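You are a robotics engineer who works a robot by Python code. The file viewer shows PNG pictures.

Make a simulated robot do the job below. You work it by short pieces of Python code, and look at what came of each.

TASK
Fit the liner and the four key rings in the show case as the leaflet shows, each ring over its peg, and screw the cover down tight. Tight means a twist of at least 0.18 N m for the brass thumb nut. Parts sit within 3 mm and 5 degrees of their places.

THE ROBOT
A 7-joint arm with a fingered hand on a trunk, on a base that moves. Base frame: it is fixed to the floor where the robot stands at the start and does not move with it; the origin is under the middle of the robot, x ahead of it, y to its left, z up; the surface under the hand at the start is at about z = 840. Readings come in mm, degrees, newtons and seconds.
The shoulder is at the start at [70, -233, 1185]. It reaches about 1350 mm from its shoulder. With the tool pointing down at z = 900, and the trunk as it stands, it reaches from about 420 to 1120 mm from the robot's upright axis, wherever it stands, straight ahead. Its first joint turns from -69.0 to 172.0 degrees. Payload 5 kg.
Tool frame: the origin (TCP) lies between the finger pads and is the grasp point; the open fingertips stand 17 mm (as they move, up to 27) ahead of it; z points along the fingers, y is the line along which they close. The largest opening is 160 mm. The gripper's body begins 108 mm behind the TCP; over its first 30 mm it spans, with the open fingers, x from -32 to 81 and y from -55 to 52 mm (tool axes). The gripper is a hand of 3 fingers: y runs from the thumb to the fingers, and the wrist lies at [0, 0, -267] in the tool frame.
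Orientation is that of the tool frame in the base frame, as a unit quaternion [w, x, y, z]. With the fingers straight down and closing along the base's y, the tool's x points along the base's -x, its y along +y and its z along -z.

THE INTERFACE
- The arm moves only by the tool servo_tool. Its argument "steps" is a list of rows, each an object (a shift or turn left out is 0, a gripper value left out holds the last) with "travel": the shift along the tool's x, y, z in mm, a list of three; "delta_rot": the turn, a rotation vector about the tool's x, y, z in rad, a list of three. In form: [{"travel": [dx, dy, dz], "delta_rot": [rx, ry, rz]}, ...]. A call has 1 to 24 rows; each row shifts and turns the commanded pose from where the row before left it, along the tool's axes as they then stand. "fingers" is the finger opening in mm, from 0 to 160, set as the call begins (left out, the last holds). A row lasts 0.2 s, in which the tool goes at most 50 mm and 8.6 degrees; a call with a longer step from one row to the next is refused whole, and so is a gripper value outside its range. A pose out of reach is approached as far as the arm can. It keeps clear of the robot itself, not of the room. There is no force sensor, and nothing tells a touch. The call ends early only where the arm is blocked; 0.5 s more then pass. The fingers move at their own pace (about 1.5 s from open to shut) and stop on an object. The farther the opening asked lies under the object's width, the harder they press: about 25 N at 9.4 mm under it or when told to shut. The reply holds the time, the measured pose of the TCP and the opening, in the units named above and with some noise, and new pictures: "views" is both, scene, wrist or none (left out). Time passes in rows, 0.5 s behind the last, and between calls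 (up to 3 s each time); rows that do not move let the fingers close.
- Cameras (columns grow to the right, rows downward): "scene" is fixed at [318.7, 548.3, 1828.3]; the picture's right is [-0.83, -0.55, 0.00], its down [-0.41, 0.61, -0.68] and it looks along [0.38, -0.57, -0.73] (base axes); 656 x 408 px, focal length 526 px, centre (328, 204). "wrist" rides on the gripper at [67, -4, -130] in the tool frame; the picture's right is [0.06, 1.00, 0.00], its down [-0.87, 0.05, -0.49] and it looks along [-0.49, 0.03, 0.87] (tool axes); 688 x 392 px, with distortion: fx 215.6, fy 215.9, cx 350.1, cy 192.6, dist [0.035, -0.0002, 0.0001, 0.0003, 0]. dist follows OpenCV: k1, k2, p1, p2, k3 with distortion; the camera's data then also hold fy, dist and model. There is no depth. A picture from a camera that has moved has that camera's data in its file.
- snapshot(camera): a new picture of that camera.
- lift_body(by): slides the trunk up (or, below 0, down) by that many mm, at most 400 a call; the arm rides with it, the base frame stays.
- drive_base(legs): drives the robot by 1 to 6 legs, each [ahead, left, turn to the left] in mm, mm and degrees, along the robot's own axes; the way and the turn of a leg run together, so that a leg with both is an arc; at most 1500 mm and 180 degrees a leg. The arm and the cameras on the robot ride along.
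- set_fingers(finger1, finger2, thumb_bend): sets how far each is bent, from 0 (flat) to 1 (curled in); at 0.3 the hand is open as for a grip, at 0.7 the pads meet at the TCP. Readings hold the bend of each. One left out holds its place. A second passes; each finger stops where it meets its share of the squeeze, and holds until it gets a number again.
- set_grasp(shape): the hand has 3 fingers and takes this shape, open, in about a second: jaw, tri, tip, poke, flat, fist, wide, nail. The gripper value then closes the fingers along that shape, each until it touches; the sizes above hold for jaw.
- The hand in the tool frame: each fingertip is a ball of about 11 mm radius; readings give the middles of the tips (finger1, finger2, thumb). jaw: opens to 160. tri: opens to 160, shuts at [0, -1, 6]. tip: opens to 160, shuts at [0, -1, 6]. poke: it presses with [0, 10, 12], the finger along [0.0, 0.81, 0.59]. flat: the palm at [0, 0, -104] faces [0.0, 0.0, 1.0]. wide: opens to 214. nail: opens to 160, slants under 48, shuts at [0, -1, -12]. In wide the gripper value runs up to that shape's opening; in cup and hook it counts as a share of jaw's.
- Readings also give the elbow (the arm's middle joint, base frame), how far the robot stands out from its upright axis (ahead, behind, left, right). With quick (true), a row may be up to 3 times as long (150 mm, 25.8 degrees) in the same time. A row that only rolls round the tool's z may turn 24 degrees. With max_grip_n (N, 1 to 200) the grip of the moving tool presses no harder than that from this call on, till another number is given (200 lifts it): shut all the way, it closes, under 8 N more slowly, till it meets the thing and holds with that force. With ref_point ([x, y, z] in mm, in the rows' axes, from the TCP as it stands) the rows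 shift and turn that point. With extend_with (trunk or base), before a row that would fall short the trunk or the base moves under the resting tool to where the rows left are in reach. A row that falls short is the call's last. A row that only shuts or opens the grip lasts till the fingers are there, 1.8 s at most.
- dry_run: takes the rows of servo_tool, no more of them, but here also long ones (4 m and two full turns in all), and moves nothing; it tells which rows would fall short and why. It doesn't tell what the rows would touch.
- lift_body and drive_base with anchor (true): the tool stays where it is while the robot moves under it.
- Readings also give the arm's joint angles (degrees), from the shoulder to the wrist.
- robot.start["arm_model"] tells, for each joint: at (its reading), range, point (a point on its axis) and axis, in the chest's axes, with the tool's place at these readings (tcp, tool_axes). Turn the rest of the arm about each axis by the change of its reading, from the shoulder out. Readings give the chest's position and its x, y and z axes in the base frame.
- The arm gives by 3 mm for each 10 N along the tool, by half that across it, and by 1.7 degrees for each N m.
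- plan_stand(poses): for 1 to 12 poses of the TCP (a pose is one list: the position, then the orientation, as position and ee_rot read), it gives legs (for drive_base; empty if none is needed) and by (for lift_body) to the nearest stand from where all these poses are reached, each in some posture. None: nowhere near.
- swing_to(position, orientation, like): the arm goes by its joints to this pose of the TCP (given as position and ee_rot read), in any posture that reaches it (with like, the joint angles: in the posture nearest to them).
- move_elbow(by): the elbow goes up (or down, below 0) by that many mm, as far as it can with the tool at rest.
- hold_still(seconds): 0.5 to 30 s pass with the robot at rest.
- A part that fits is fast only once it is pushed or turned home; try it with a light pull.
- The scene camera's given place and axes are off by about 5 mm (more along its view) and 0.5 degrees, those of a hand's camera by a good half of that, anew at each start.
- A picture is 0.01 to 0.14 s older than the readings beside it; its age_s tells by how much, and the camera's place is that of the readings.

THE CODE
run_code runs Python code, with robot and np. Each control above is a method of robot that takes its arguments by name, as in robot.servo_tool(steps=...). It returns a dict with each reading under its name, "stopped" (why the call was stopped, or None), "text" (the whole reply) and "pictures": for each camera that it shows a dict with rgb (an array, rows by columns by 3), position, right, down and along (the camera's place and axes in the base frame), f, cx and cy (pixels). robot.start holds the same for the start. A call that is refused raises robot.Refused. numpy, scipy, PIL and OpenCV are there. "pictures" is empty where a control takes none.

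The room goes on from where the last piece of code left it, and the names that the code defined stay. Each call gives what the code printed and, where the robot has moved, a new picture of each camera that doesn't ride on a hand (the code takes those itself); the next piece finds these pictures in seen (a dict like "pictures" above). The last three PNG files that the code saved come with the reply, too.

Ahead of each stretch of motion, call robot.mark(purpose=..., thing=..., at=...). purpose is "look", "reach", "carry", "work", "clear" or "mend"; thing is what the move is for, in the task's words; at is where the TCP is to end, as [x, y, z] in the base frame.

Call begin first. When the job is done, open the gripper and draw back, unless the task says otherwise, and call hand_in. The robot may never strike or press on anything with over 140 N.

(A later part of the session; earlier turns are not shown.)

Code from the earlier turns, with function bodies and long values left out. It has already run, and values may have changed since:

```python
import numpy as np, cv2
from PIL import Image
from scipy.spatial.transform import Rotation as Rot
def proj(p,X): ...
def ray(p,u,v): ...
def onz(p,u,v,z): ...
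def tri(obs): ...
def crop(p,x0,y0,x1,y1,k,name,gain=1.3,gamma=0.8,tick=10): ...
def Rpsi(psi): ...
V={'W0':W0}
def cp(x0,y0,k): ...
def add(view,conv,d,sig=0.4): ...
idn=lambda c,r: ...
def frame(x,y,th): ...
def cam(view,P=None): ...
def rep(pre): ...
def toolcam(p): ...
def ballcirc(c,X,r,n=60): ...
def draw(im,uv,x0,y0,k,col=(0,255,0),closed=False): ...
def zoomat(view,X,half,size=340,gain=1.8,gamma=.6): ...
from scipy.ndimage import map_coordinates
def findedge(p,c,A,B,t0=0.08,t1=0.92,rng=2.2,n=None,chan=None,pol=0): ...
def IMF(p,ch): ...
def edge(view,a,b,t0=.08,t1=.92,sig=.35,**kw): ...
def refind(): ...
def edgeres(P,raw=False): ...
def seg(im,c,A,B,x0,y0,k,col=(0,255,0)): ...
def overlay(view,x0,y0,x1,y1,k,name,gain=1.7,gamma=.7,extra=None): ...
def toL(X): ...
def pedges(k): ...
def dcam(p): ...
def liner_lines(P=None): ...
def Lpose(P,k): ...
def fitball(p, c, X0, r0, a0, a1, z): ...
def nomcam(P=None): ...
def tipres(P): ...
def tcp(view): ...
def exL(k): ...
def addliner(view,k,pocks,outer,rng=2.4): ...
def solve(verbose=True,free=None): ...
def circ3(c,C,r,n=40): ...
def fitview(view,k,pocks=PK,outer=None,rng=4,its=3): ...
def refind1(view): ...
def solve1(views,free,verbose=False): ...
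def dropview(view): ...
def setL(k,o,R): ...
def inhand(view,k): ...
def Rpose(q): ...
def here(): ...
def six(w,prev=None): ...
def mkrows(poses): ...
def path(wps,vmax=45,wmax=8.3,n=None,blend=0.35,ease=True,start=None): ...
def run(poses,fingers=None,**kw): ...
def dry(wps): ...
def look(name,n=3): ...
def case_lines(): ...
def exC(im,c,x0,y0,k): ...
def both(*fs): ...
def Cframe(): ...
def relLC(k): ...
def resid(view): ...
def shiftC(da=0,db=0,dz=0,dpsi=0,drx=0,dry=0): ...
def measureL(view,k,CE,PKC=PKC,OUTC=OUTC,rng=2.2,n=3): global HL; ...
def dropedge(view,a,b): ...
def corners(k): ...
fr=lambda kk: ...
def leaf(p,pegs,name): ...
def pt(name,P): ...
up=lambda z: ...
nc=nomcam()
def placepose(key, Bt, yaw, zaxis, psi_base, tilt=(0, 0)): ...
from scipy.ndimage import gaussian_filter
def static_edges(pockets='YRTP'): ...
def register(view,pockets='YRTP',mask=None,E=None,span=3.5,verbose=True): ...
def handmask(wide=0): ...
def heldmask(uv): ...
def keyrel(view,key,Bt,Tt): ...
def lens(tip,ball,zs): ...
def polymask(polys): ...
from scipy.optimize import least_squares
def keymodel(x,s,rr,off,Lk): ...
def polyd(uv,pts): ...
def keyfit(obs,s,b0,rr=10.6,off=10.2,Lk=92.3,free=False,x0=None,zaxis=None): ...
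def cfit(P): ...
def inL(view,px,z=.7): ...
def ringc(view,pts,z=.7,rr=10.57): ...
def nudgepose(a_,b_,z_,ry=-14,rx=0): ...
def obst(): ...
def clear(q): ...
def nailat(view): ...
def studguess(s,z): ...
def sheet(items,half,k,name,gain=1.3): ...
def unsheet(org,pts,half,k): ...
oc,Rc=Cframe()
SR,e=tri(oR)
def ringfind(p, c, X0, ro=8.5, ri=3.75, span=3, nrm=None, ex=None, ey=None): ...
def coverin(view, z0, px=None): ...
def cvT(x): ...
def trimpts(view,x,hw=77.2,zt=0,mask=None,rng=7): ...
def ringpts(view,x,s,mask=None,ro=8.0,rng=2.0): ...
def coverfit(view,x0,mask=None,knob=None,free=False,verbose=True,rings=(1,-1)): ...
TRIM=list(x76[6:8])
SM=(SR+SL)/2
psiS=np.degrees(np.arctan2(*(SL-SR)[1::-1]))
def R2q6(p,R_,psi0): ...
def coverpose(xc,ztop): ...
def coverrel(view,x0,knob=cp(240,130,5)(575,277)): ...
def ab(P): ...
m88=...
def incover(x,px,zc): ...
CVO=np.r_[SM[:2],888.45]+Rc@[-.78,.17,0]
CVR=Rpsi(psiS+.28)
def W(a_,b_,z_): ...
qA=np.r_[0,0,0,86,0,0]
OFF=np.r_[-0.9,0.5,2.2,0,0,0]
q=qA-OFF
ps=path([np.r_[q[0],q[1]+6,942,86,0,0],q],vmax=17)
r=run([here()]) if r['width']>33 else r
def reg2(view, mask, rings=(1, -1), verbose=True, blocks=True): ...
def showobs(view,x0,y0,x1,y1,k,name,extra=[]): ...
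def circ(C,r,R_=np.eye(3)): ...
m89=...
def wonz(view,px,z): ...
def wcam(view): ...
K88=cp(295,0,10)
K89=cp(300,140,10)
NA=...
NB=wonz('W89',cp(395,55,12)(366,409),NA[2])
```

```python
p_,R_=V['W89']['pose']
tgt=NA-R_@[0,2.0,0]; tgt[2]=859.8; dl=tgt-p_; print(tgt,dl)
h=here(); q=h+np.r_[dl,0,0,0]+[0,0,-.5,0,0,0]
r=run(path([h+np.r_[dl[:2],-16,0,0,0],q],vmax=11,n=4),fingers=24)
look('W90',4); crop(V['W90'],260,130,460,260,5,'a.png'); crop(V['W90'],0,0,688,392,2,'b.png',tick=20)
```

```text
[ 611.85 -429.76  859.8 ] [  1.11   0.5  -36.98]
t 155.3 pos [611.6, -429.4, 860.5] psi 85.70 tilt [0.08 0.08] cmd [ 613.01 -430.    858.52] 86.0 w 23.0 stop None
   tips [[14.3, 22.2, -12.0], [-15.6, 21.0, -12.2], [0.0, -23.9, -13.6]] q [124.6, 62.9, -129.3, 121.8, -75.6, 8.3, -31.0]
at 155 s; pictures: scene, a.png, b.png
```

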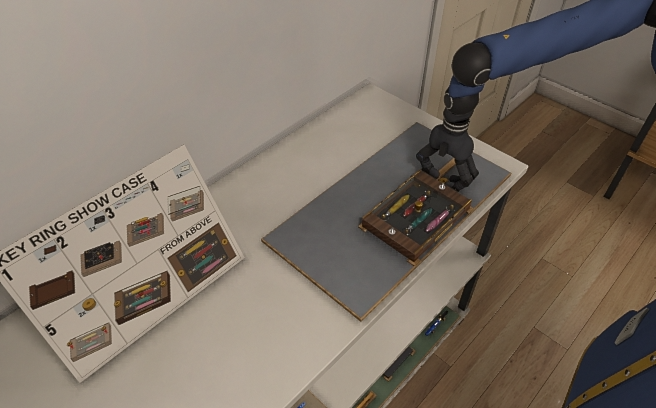

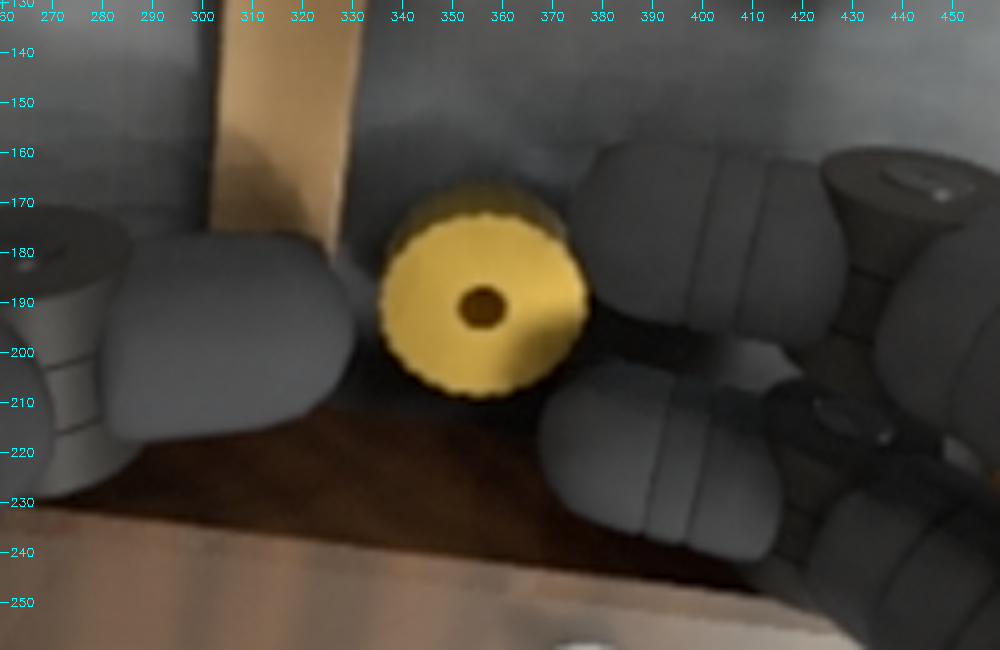

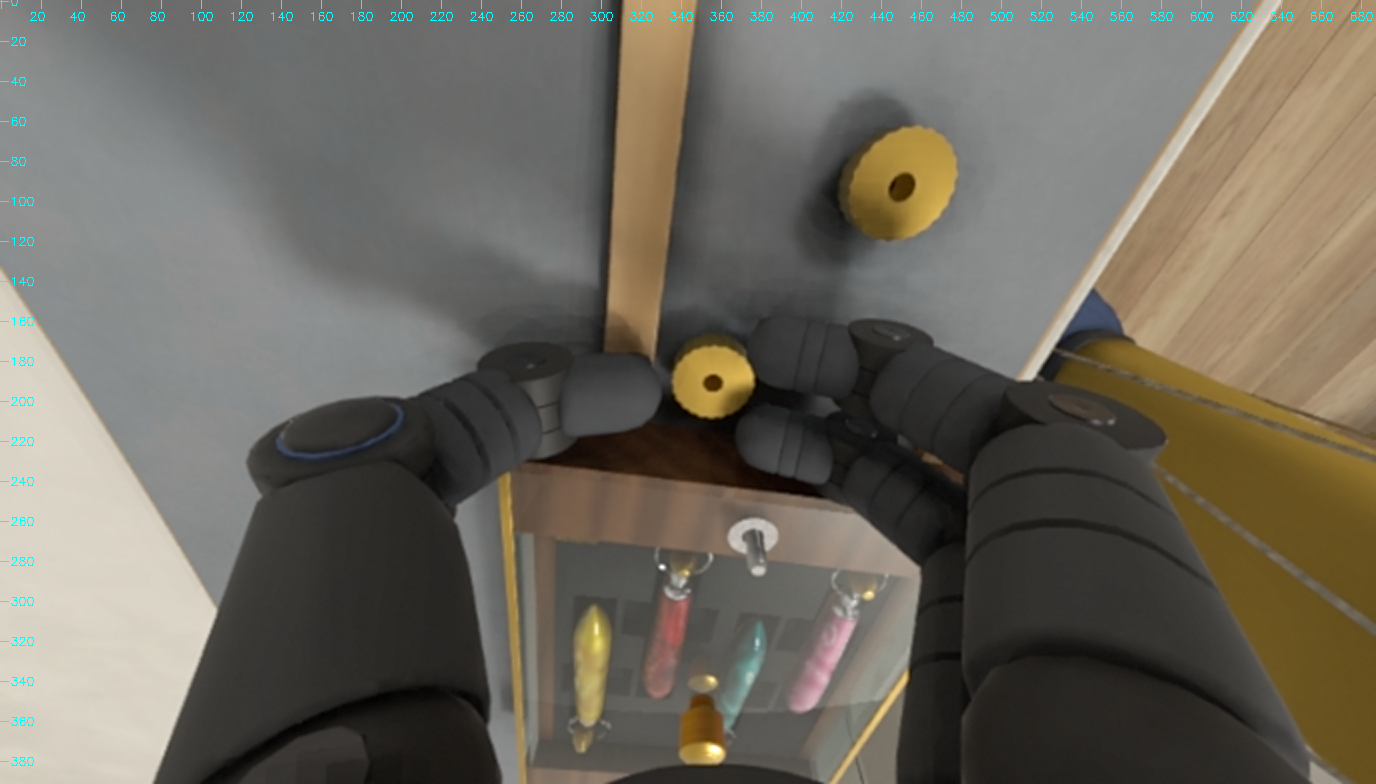

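```python
m90=polymask([[(70,392),(118,228),(145,198),(210,192),(235,168),(332,172),(334,215),(280,232),(235,258),(252,392)],[(365,153),(470,158),(590,212),(688,392),(450,392),(455,285),(410,248),(364,235)]])
p_,R_=reg2('W90',m90,rings=(1,))
print('nut in tool',R_.T@(NA-p_))
def nutfit(view,x0,mask=None,r=13.1,rh=3.15,fixz=False,verbose=True,tiltw=0.02):
    # top face of the nut in the tool frame: centre, tilt about x,y
    im=V[view]['rgb'].astype(float); g=gaussian_filter(im[...,0]+im[...,1]-1.2*im[...,2],.5); x=np.array(x0,float)
    fr=lambda x:(x[:3],Rot.from_rotvec(np.radians([x[3],x[4],0])).as_matrix())
    for it in range(4):
        C,R_=fr(x); ob=[[],[]]
        for j,(rad,sg,rg,n) in enumerate(((r,-1,(2.5,1.8,1.2,1.2)[it],60),(rh,1,(2,1.5,1.1,1.1)[it],20))):
            for a in np.linspace(0,2*np.pi,n,endpoint=False):
                rs=rad+np.arange(-rg,rg+.01,.1); Q=proj(nc,C+np.c_[rs*np.cos(a),rs*np.sin(a),0*rs]@R_.T)
                if mask is not None and mask(Q[[0,-1]]).any(): continue
                d=sg*np.gradient(map_coordinates(g,[Q[:,1],Q[:,0]],order=1)); d=gaussian_filter(d,2); i=np.argmax(d)
                if d[i]<2.0 or i in(0,len(d)-1): continue
                ob[j].append(Q[i])
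        def res(x):
            C,R_=fr(x); e=[]
            for j,rad in enumerate((r,rh)):
                if ob[j]: e+=list(polyd(proj(nc,circ(C,rad,R_)),np.array(ob[j])))
            return np.r_[e,x[3:5]*tiltw,(x[2]-x0[2])*(10 if fixz else .01)]
        so=least_squares(res,x,loss='soft_l1',f_scale=.3); x=so.x
    cov=np.linalg.pinv(so.jac.T@so.jac)*max(np.mean(so.fun**2),.02); V[view]['nobs']=ob
    if verbose: print(view,'nut',x.round(2),'sd',np.sqrt(np.diag(cov)).round(2),'n',len(ob[0]),len(ob[1]),'rms %.2f'%np.sqrt(np.mean(so.fun**2)))
    return x
n0=np.r_[R_.T@(NA-p_),0,0]
for r_ in (13.0,13.2,13.4): nutfit('W90',n0,r=r_)
```

```text
W90 tcp [ 612.79 -429.89  861.4 ] ab [140.9   23.62 861.4 ] off [-0.22  0.11  2.87] q [85.98 -0.02  0.01] sd [0.06 0.14 0.14] n 57 20 45 rms 0.11
nut in tool [-0.06  2.94 -4.8 ]
W90 nut [-0.77  3.08 -4.04  0.53 -0.69] sd [0.18 0.04 0.33 0.45 0.47] n 60 20 rms 0.20
W90 nut [-1.79  3.2  -2.19  0.5  -0.71] sd [0.17 0.03 0.31 0.42 0.44] n 60 20 rms 0.18
W90 nut [-2.77  3.32 -0.43  0.51 -0.67] sd [0.16 0.03 0.29 0.39 0.41] n 60 20 rms 0.17
at 155 s; pictures: none, as the robot has not moved
```

```python
r=run([up(-1.6)])
r=run([here()],fingers=0,max_grip_n=5)
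look('W91',4); crop(V['W91'],290,150,430,250,7,'a.png')
p_,R_=reg2('W91',m90,rings=(1,)); print(R_.T@(NA-p_))
```

```text
t 155.8 pos [611.4, -429.4, 858.3] psi 85.70 tilt [0.25 0.23] cmd [ 613.01 -430.    856.92] 86.0 w 23.0 stop None
   tips [[14.3, 22.2, -12.0], [-15.6, 21.0, -12.2], [0.0, -23.9, -13.6]] q [124.4, 62.9, -129.3, 121.8, -75.4, 8.0, -31.0]
t 156.9 pos [611.5, -429.3, 858.8] psi 85.70 tilt [0.25 0.23] cmd [ 613.01 -430.    856.92] 86.0 w 14.8 stop None
   tips [[14.6, 17.3, -11.3], [-15.3, 18.5, -10.7], [0.0, -19.9, -12.5]] q [124.4, 62.9, -129.3, 121.8, -75.4, 8.0, -31.0]
W91 tcp [ 613.28 -429.66  859.48] ab [140.58  24.06 859.48] off [0.27 0.34 2.55] q [85.97  0.04 -0.02] sd [0.06 0.14 0.14] n 53 20 47 rms 0.12
[ 0.2   3.41 -6.72]
at 157 s; pictures: scene, a.png
```

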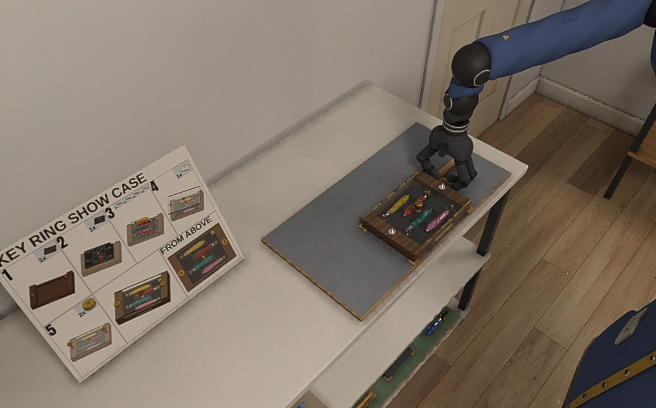

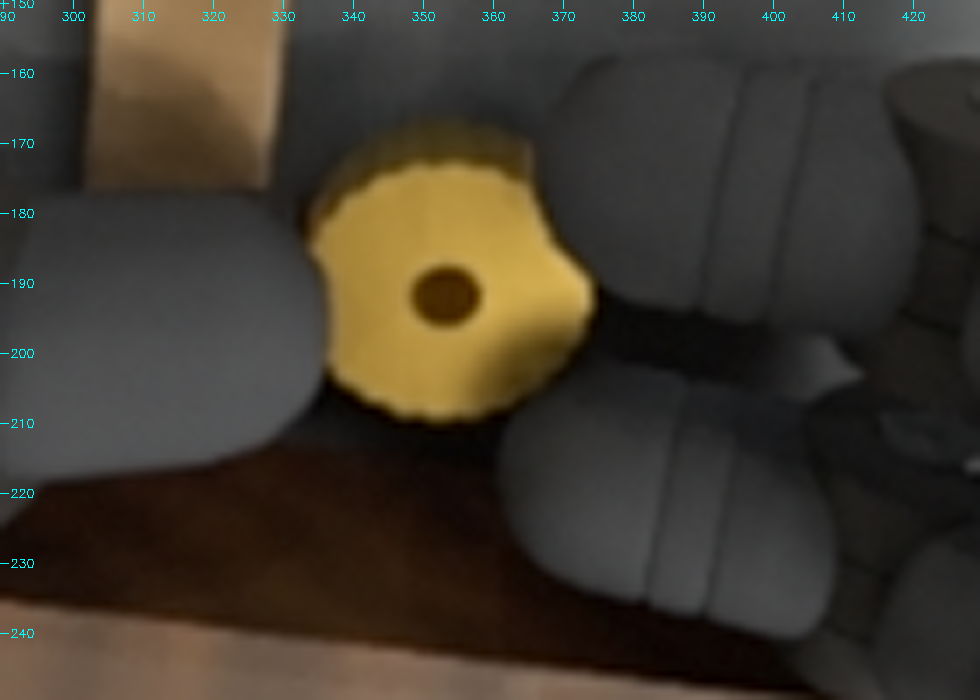

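```python
tipmask=polymask([[(280,174),(328,174),(338,188),(338,204),(325,220),(280,222)],[(363,155),(430,155),(430,200),(377,192),(364,180)],[(372,198),(430,200),(430,245),(358,240),(359,210)]])
n91=nutfit('W91',[0,1.4,-6.7,0,0],tipmask,r=12.93)
robot.mark(purpose='carry',thing='brass thumb nut',at=[float(SR[0]),float(SR[1]),908.0])
r=run([up(4),up(10)])
look('W92',4); crop(V['W92'],290,150,430,250,7,'a.png')
n92=nutfit('W92',n91,tipmask,r=12.93)
```

```text
W91 nut [-0.35  1.23 -5.96  0.44 -1.3 ] sd [0.39 0.06 0.71 0.95 0.85] n 29 20 rms 0.21
t 157.6 pos [612.4, -429.2, 868.4] psi 85.70 tilt [0.25 0.23] cmd [ 613.01 -430.    866.92] 86.0 w 13.7 stop None
   tips [[14.6, 17.3, -11.3], [-15.3, 18.5, -10.7], [0.0, -19.9, -12.5]] q [125.0, 63.0, -128.8, 121.9, -76.1, 8.7, -31.0]
W92 nut [ 0.14  0.51 -5.67 -6.25  0.59] sd [0.59 0.1  1.09 1.59 1.21] n 30 20 rms 0.33
at 158 s; pictures: scene, a.png
```

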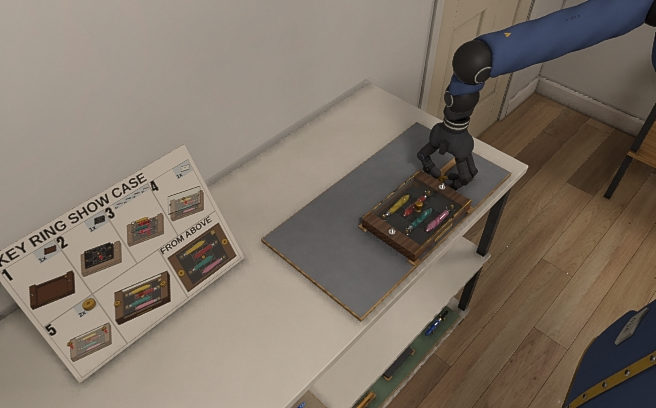

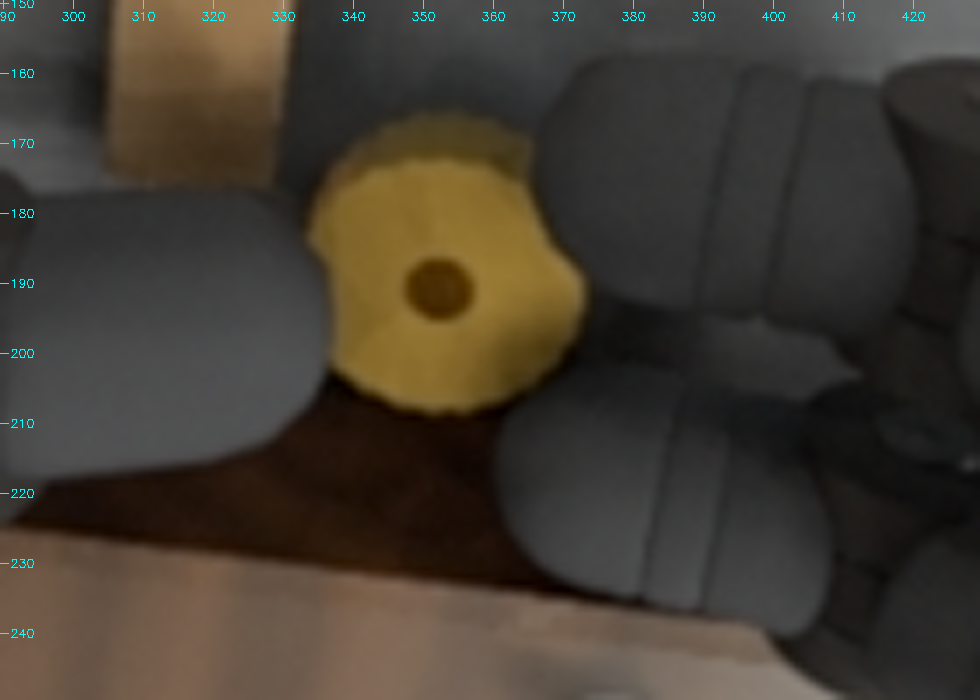

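```python
def nutfit2(view,x0,mask,hh=None,r=12.93,rh=3.12,name=None,zfix=None,level=False):
    im=V[view]['rgb'].astype(float); sat=gaussian_filter(im[...,0]+im[...,1]-2*im[...,2],.5); lum=gaussian_filter(im[...,0]+im[...,1],.5)
    x=np.array(list(x0[:5])+([HH] if hh is None else [hh]),float)
    fr=lambda x:(x[:3],Rot.from_rotvec(np.radians([x[3],x[4],0])).as_matrix())
    for it in range(4):
        C,R_=fr(x); ob=[[],[],[]]
        specs=((r,0,-1,lum,np.linspace(0,2*np.pi,90,endpoint=False)),(rh,0,1,lum,np.linspace(0,2*np.pi,20,endpoint=False)),(r,x[5],-1,sat,np.radians(np.arange(-52,40,4.))))
        for j,(rad,dz,sg,g,As) in enumerate(specs):
            rg=(1.8,1.4,1.1,1.1)[it]
            for a in As:
                rs=rad+np.arange(-rg,rg+.01,.1); Q=proj(nc,C+np.c_[rs*np.cos(a),rs*np.sin(a),0*rs+dz]@R_.T)
                if mask(Q[[0,-1]]).any(): continue
                d=gaussian_filter(sg*np.gradient(map_coordinates(g,[Q[:,1],Q[:,0]],order=3)),2); i=np.argmax(d)
                if d[i]<(.6 if j==2 else 1.5) or i in(0,len(d)-1): continue
                fr_=.5*(d[i-1]-d[i+1])/(d[i-1]-2*d[i]+d[i+1]); ob[j].append(Q[i]+(Q[i+1]-Q[i])*fr_)
        def res(x):
            C,R_=fr(x); e=[]
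            for j,(rad,dz) in enumerate(((r,0),(rh,0),(r,x[5]))):
                if ob[j]: e+=list(polyd(proj(nc,circ(C+R_[:,2]*dz,rad,R_)),np.array(ob[j])))
            return np.r_[e,x[3:5]*(10 if level else .01),(x[5]-HH)*(0.001 if level else 10),(x[2]-(x0[2] if zfix is None else zfix))*(.05 if zfix is None else 10)]
        so=least_squares(res,x,loss='soft_l1',f_scale=.3); x=so.x
    cov=np.linalg.pinv(so.jac.T@so.jac)*max(np.mean(so.fun**2),.02)
    print(view,'nut',x.round(2),'sd',np.sqrt(np.diag(cov)).round(2),'n',[len(o_) for o_ in ob],'rms %.2f'%np.sqrt(np.mean(so.fun**2)))
    if name:
        C,R_=fr(x); sv=V[view].get('obs'); V[view]['obs']=sum(ob,[]); showobs(view,315,150,395,225,12,name,[circ(C,r,R_),circ(C,rh,R_),circ(C+R_[:,2]*x[5],r,R_)]); V[view]['obs']=sv
    return x
HH=9.
nomask=lambda uv:np.zeros(len(uv),bool)
n90=nutfit2('W90',[0,3,-4.8,0,0],polymask([[(372,150),(430,150),(430,200),(377,190)]]),level=True,name='c.png')
n91=nutfit2('W91',[0,1.3,-6.6,0,0],tipmask,level=True); HH=(n90[5]+n91[5])/2
n91=nutfit2('W91',[0,1.3,-6.6,0,0],tipmask,name='a.png')
n92=nutfit2('W92',[0,.5,-5.7,-4,1],tipmask,name='b.png')
```

```text
W90 nut [-0.32  3.01 -4.84  0.   -0.    9.23] sd [0.07 0.02 0.12 0.02 0.02 0.09] n [84, 20, 22] rms 0.15
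W91 nut [ 0.05  1.19 -6.63  0.   -0.    9.4 ] sd [0.09 0.02 0.15 0.01 0.01 0.09] n [43, 20, 20] rms 0.14
W91 nut [ 0.1   1.19 -6.7   0.19  0.02  9.32] sd [0.07 0.02 0.15 0.37 0.19 0.01] n [43, 20, 20] rms 0.14
W92 nut [ 0.32  0.53 -6.03 -5.78  1.32  9.32] sd [0.12 0.04 0.25 0.64 0.3  0.02] n [45, 20, 19] rms 0.22
at 158 s; pictures: c.png, a.png, b.png
```

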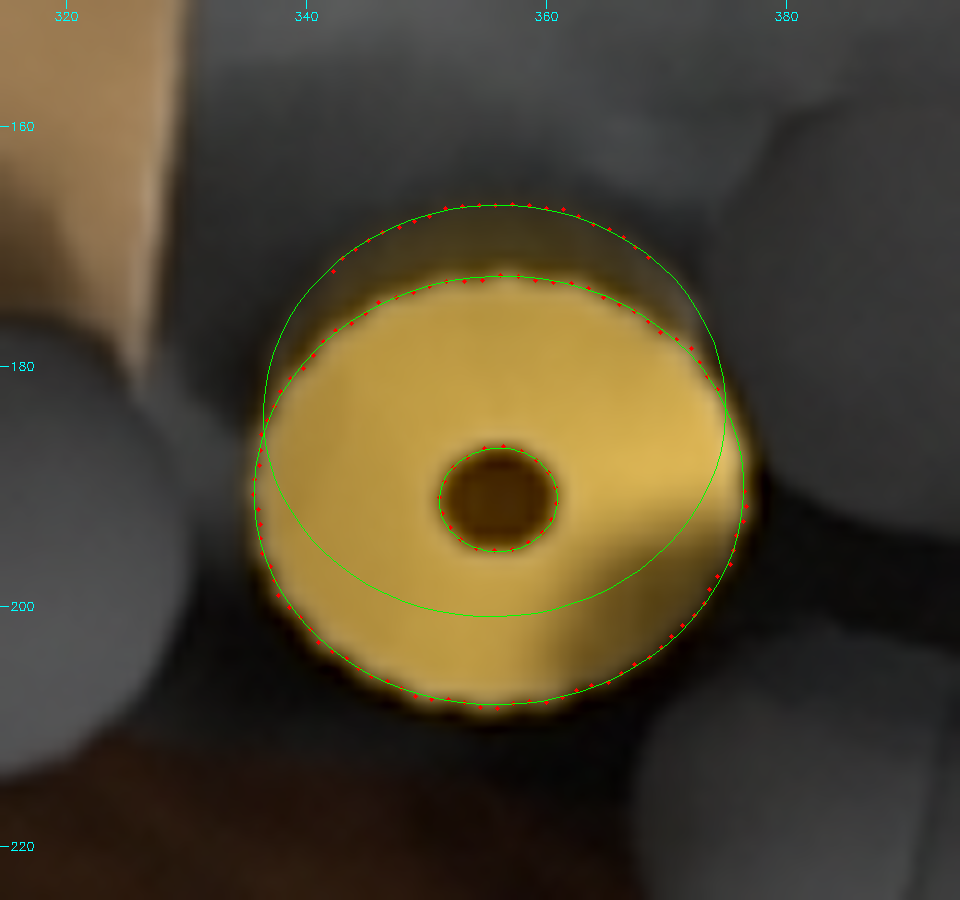

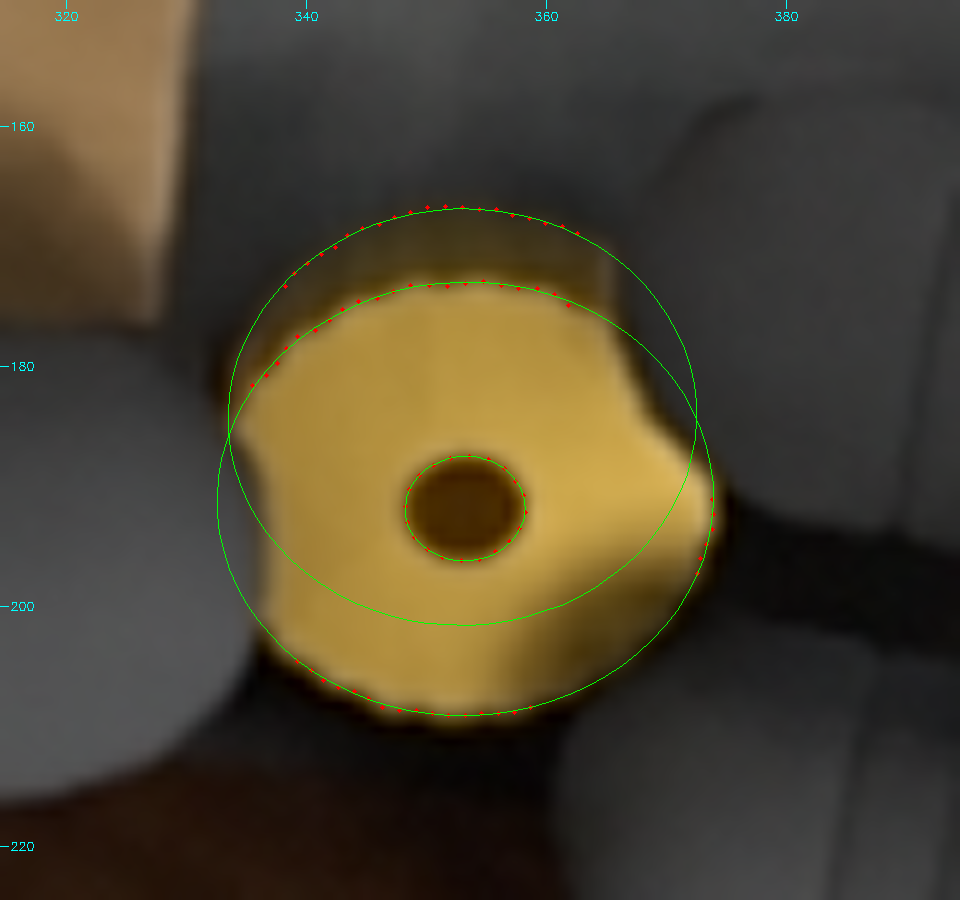

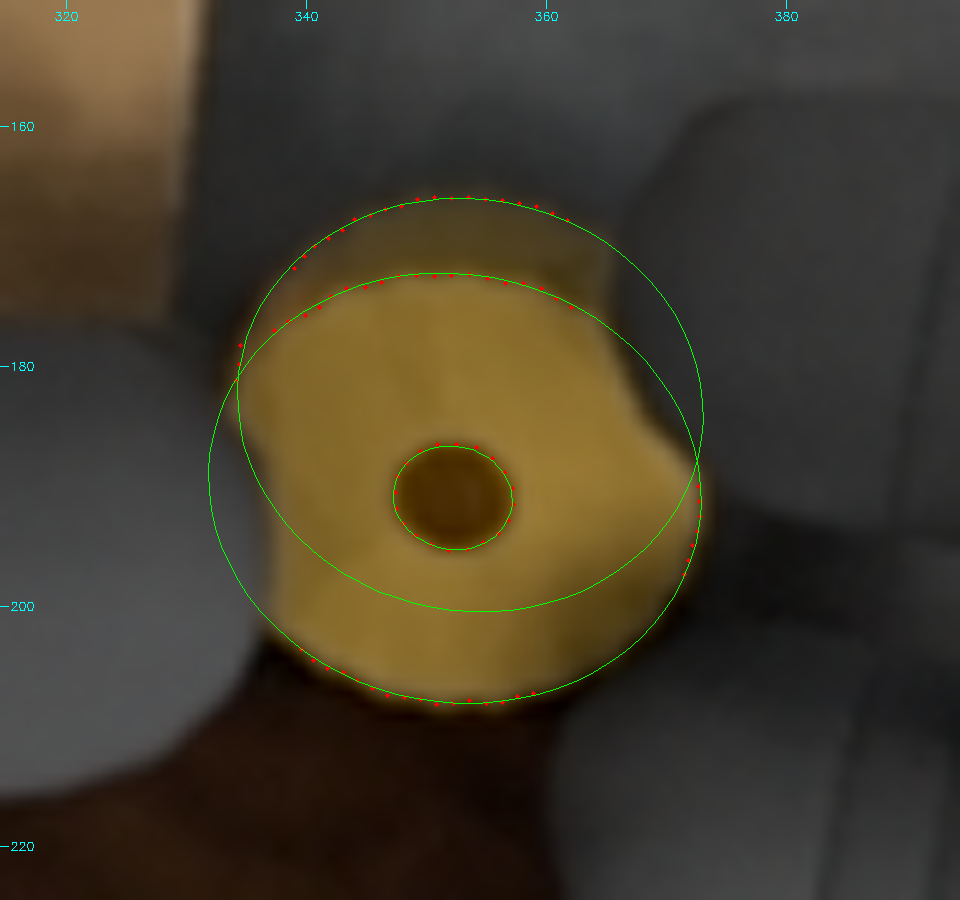

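```python
NH=14.3
def nutpose(n,S_,zbot,psi):
    Rn=Rot.from_rotvec(np.radians([n[3],n[4],0])).as_matrix(); Rt=Rpsi(psi)@Rn.T; bot=n[:3]+Rn[:,2]*NH
    return R2q6(np.r_[S_[:2],zbot]-Rt@bot,Rt,psi)
qn=nutpose(n92,SR,SR[2]+4.5,86); print(qn)
OFF=np.r_[-0.3,0.3,2.2,0,0,0]; q=qn-OFF; h=here()
ps=path([np.r_[h[0],h[1]-1,918,86,q[4],q[5]],np.r_[q[0],q[1],921,q[3:]],q],vmax=13,blend=.3); print(len(ps)); print(ps.round(1))
r=run(ps)
look('W93',4); crop(V['W93'],0,0,688,392,2,'b.png',tick=20)
n93=nutfit2('W93',n92,tipmask,name='a.png')
```

```text
[ 597.67 -385.62  914.35   86.      5.78   -1.32]
9
[[ 613.  -430.1  873.2   86.     0.7   -0.2]
 [ 613.  -430.4  885.7   86.     2.1   -0.5]
 [ 613.  -430.6  898.3   86.     3.5   -0.8]
 [ 612.6 -429.6  910.7   86.     4.9   -1.1]
 [ 609.6 -420.9  918.4   86.     5.8   -1.3]
 [ 605.7 -409.1  919.5   86.     5.8   -1.3]
 [ 601.7 -397.2  920.2   86.     5.8   -1.3]
 [ 598.  -385.9  918.4   86.     5.8   -1.3]
 [ 598.  -385.9  912.2   86.     5.8   -1.3]]
t 159.9 pos [597.8, -383.6, 916.3] psi 85.56 tilt [5.86 0.75] cmd [ 597.97 -385.92  912.15] 86.0 w 13.7 stop None
   tips [[14.6, 17.3, -11.3], [-15.3, 18.5, -10.7], [0.0, -19.9, -12.5]] q [129.2, 62.9, -125.8, 129.2, -76.1, 7.9, -23.0]
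W93 nut [-0.93  0.63 -3.63 -5.36 -0.35  9.31] sd [0.11 0.03 0.21 0.56 0.26 0.02] n [46, 20, 16] rms 0.18
at 160 s; pictures: scene, b.png, a.png
```

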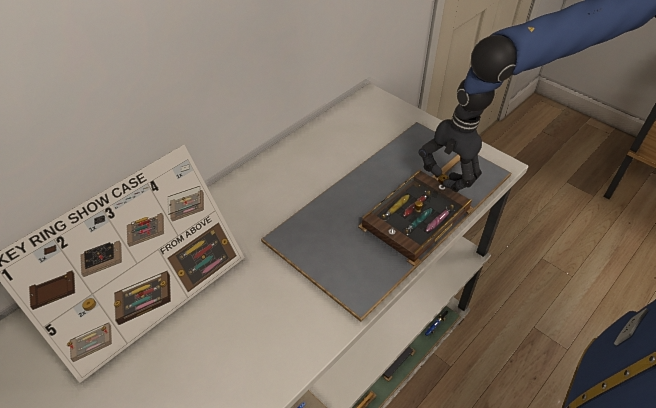

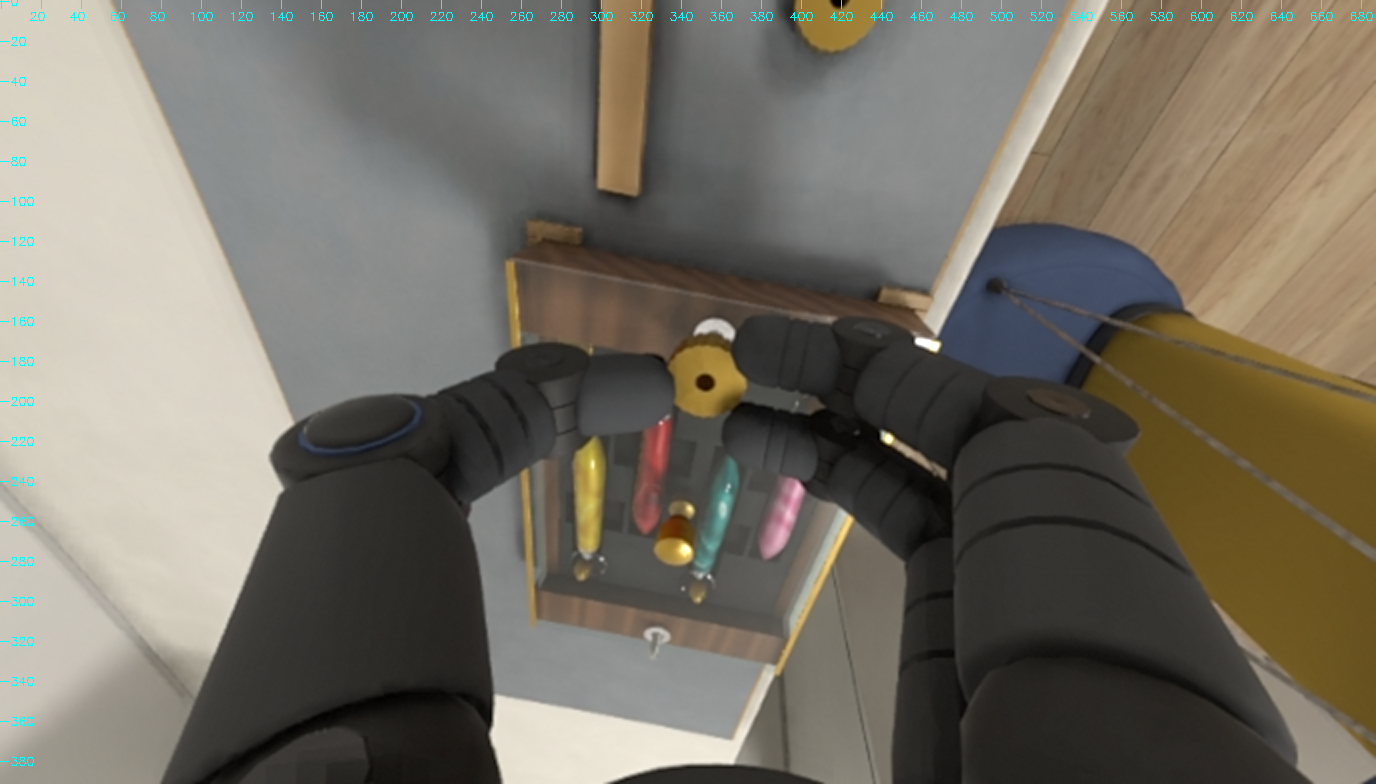

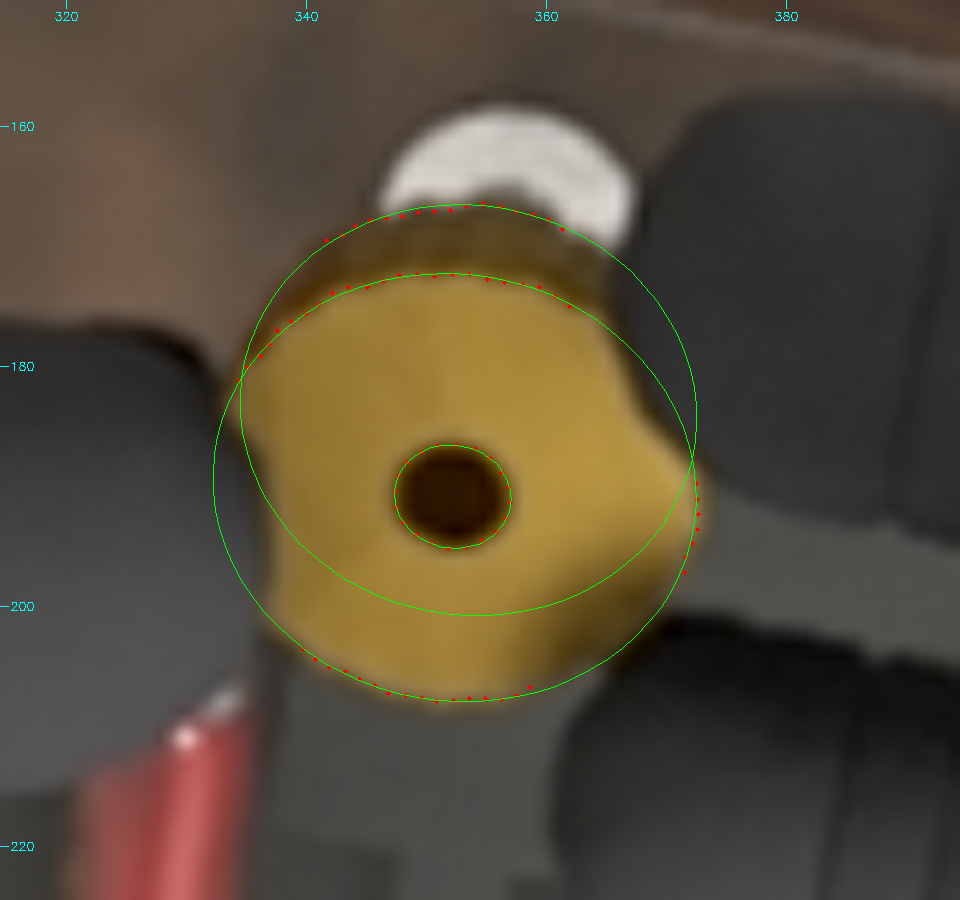

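```python
mN=polymask([[(75,392),(130,228),(155,198),(215,192),(242,168),(332,172),(345,164),(366,164),(364,153),(465,156),(575,200),(688,392),(442,392),(448,285),(405,244),(358,235),(358,212),(335,215),(280,232),(240,258),(252,392)]])
def nutrel(view,n,S_,rings):
    p_,R_=reg2(view,mN,rings=rings); Rn=R_@Rot.from_rotvec(np.radians([n[3],n[4],0])).as_matrix(); top=p_+R_@n[:3]; bot=top+Rn[:,2]*NH
    e=Rc.T@(bot-S_); print('nut bottom - stud top (a,b,z)',e.round(2),'top',(Rc.T@(top-S_)).round(2),'tilt a,b',np.degrees(Rc.T@Rn[:,2])[:2].round(1)); return e
n93=nutfit2('W93',n92,tipmask,zfix=-5.7)
nA=(n92+n93)/2; nA[:3]=onz(nc,352.2,190.85,-5.7); print(nA)
e=nutrel('W93',nA,SR,(1,-1)); showobs('W93',240,120,450,345,4,'a.png')
```

```text
W93 nut [ 0.08  0.54 -5.69 -5.9   1.11  9.29] sd [0.04 0.05 0.03 0.93 0.37 0.05] n [45, 20, 17] rms 0.29
[ 0.27  0.52 -5.7  -5.84  1.22  9.3 ]
W93 tcp [ 599.   -384.73  914.73] ab [ 98.79   2.25 914.73] off [1.03 1.19 2.58] q [85.9   5.72 -1.28] sd [0.19 0.1  0.21] n 64 25 88 rms 0.14
nut bottom - stud top (a,b,z) [-1.19  1.17  4.56] top [-1.17  1.2  18.85] tilt a,b [-0.  -0.1]
at 160 s; pictures: a.png
```

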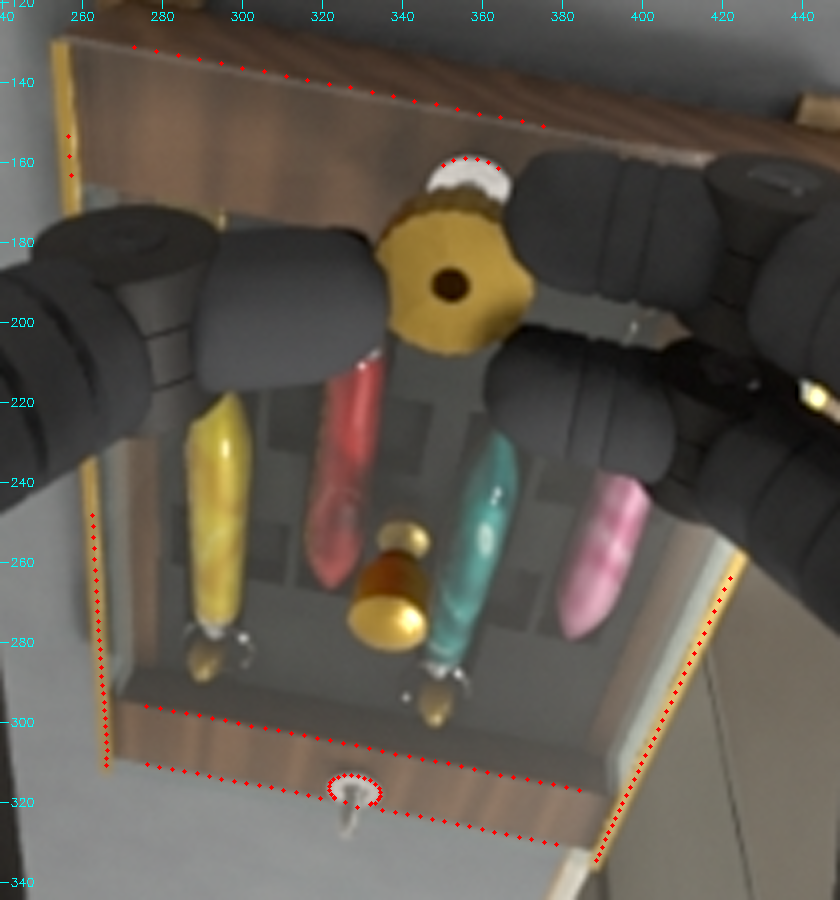

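```python
r=run([shiftC(-e[0],-e[1],-1.5),shiftC(-e[0],-e[1],-3.3)])
look('W94',4); n_=nutfit2('W94',nA,tipmask,zfix=-5.7,name='a.png'); e=nutrel('W94',nA,SR,(1,-1))
```

```text
t 160.8 pos [596.7, -385.8, 912.2] psi 85.64 tilt [5.86 0.75] cmd [ 596.62 -386.89  908.85] 86.0 w 13.7 stop None
   tips [[14.6, 17.3, -11.3], [-15.3, 18.5, -10.7], [0.0, -19.9, -12.5]] q [129.5, 63.0, -126.7, 129.4, -75.6, 7.6, -23.1]
W94 nut [ 0.06  0.55 -5.68 -6.64  0.96  9.27] sd [0.05 0.06 0.04 1.19 0.48 0.08] n [45, 20, 17] rms 0.35
W94 tcp [ 597.64 -385.79  911.34] ab [100.07   1.09 911.34] off [1.03 1.09 2.49] q [86.02  5.77 -1.38] sd [0.18 0.09 0.18] n 65 19 85 rms 0.09
nut bottom - stud top (a,b,z) [0.08 0.02 1.16] top [ 0.12  0.04 15.46] tilt a,b [-0.2 -0.1]
at 161 s; pictures: scene, a.png
```

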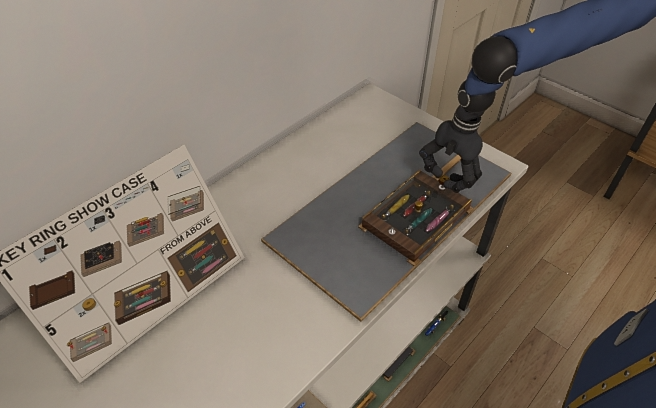

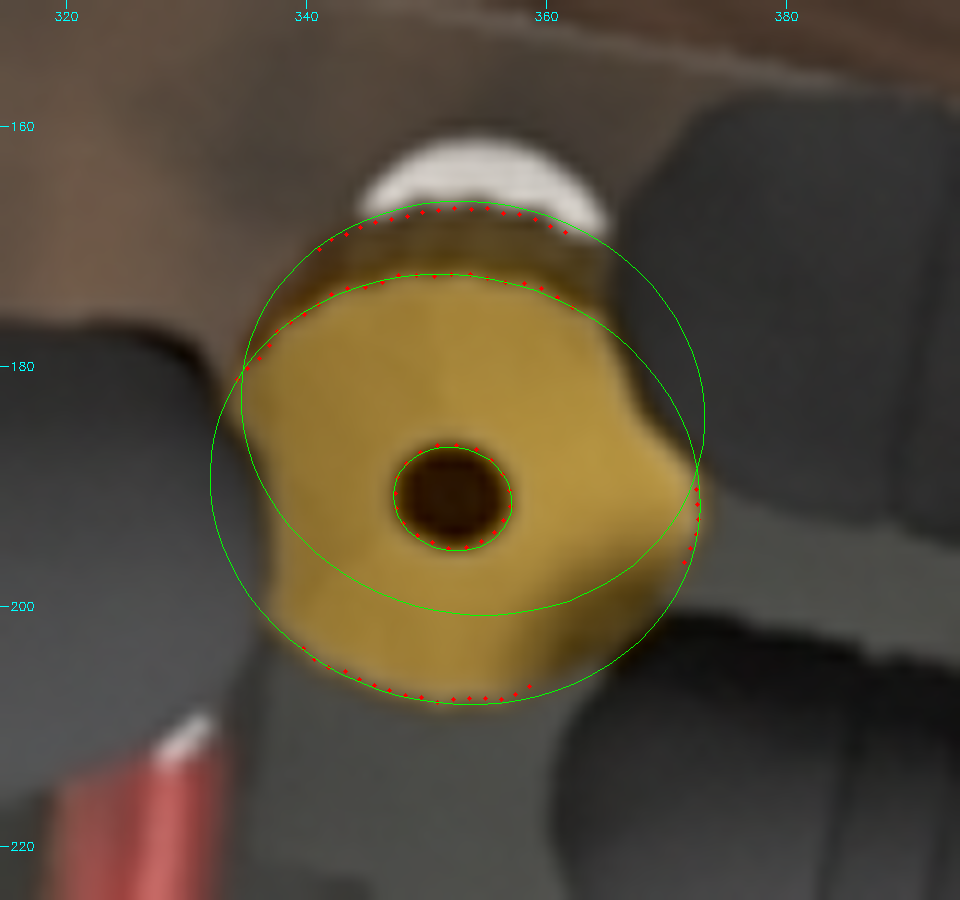

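```python
r=run([up(-2),up(-4)])
look('W95',4); n_=nutfit2('W95',nA,tipmask,zfix=-5.7,name='a.png'); e=nutrel('W95',nA,SR,(1,-1))
```

```text
t 161.6 pos [596.1, -385.1, 907.0] psi 85.64 tilt [5.86 0.75] cmd [ 596.62 -386.89  904.85] 86.0 w 13.6 stop None
   tips [[14.6, 17.3, -11.3], [-14.8, 16.9, -11.3], [0.0, -19.9, -12.5]] q [129.0, 63.1, -126.8, 129.5, -75.4, 7.0, -23.1]
W95 nut [ 0.15  0.39 -5.69 -5.73  1.57  9.31] sd [0.03 0.03 0.02 0.67 0.25 0.02] n [45, 20, 17] rms 0.22
W95 tcp [ 597.36 -386.26  905.81] ab [100.58   0.9  905.81] off [0.75 0.63 0.96] q [85.97  5.75 -1.39] sd [0.18 0.1  0.18] n 66 19 85 rms 0.09
nut bottom - stud top (a,b,z) [ 0.59 -0.18 -4.37] top [ 0.63 -0.15  9.93] tilt a,b [-0.2 -0.1]
at 162 s; pictures: scene, a.png
```

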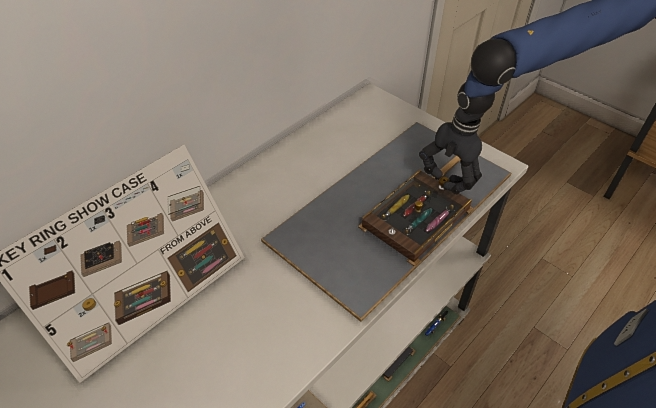

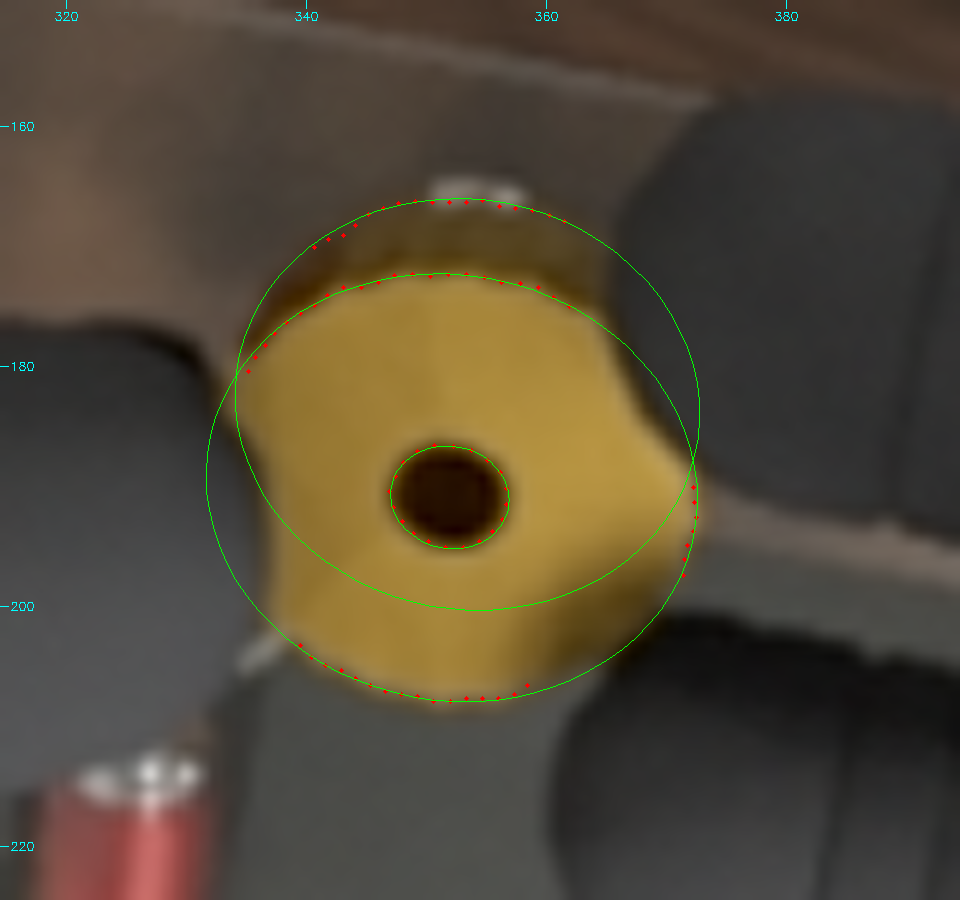

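```python
r=run([shiftC(-.3,0,-1.5),shiftC(-.3,0,-3)])
look('W96',4); n_=nutfit2('W96',nA,tipmask,zfix=-5.7,name='a.png'); e=nutrel('W96',nA,SR,(-1,))
```

```text
t 162.2 pos [596.2, -383.7, 903.5] psi 85.64 tilt [5.86 0.75] cmd [ 596.67 -386.59  901.85] 86.0 w 13.5 stop None
   tips [[14.6, 17.3, -11.3], [-14.8, 16.9, -11.3], [0.0, -19.9, -12.5]] q [128.8, 63.0, -126.8, 129.5, -75.2, 6.8, -23.0]
W96 nut [ 0.22  0.3  -5.69 -5.05  2.48  9.31] sd [0.02 0.03 0.02 0.61 0.22 0.02] n [46, 20, 17] rms 0.20
W96 tcp [ 597.43 -385.76  903.54] ab [100.08   0.88 903.54] off [0.76 0.83 1.68] q [85.99  5.73 -1.37] sd [0.18 0.1  0.18] n 66 18 85 rms 0.08
nut bottom - stud top (a,b,z) [ 0.09 -0.21 -6.65] top [ 0.13 -0.17  7.65] tilt a,b [-0.1 -0.1]
at 162 s; pictures: scene, a.png
```

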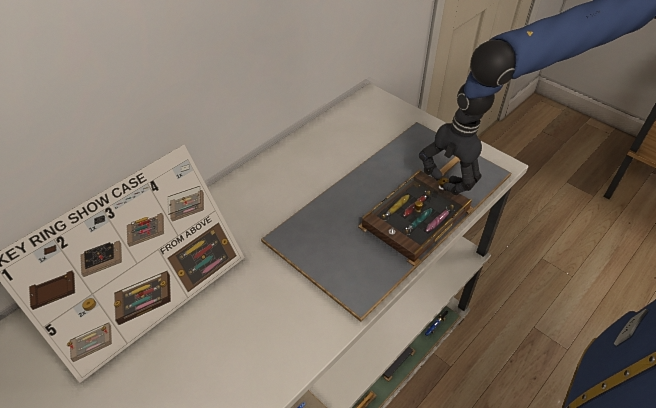

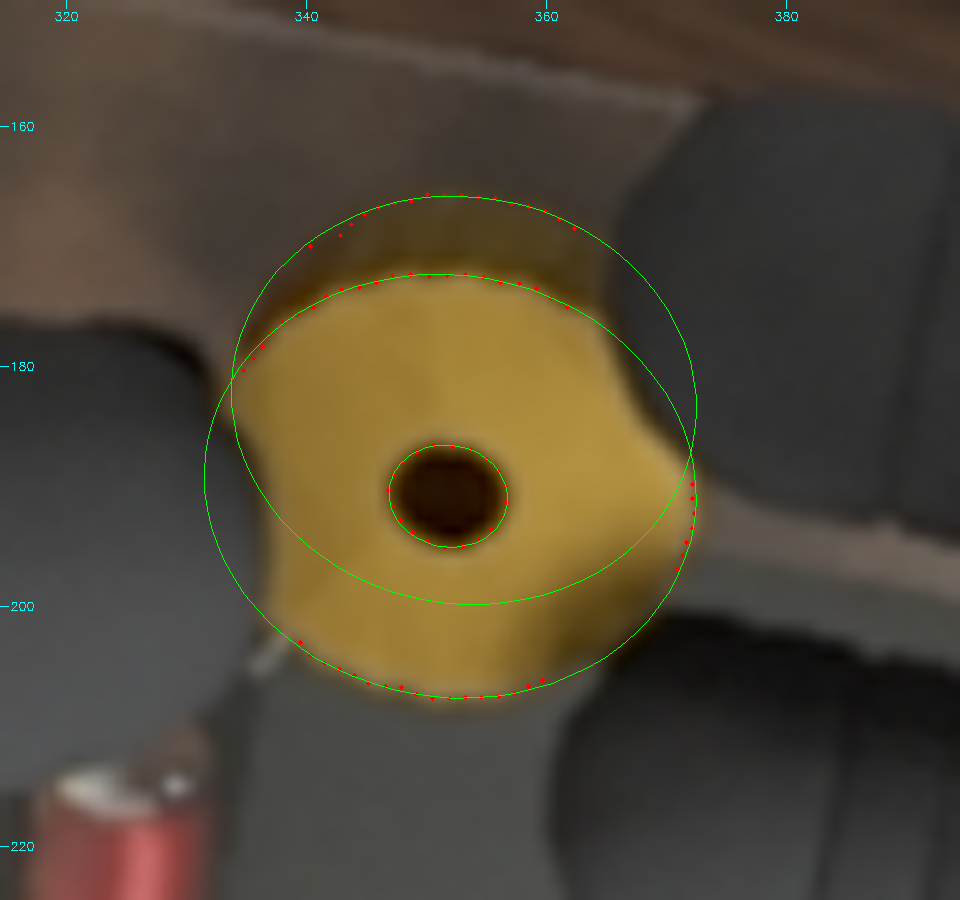

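```python
r=run([up(-1.2),up(-2.5)])
look('W97',4); n_=nutfit2('W97',nA,tipmask,zfix=-5.7,name='a.png'); e=nutrel('W97',nA,SR,(-1,))
```

```text
t 163.0 pos [596.5, -384.2, 902.2] psi 85.64 tilt [5.86 0.75] cmd [ 596.67 -386.59  899.35] 86.0 w 13.2 stop None
   tips [[15.8, 16.7, -11.1], [-16.0, 15.9, -10.7], [0.4, -19.7, -12.0]] q [128.5, 63.0, -126.8, 129.5, -75.0, 6.6, -22.9]
W97 nut [ 1.28  0.06 -5.69 -6.91  2.51  9.29] sd [0.04 0.05 0.03 1.05 0.38 0.04] n [41, 20, 17] rms 0.29
W97 tcp [ 597.73 -385.58  901.1 ] ab [ 99.85   1.14 901.1 ] off [1.06 1.01 1.75] q [86.03  5.69 -1.35] sd [0.17 0.09 0.16] n 67 19 85 rms 0.09
nut bottom - stud top (a,b,z) [-0.13  0.06 -9.08] top [-0.1   0.1   5.22] tilt a,b [-0.1 -0.2]
at 163 s; pictures: scene, a.png
```

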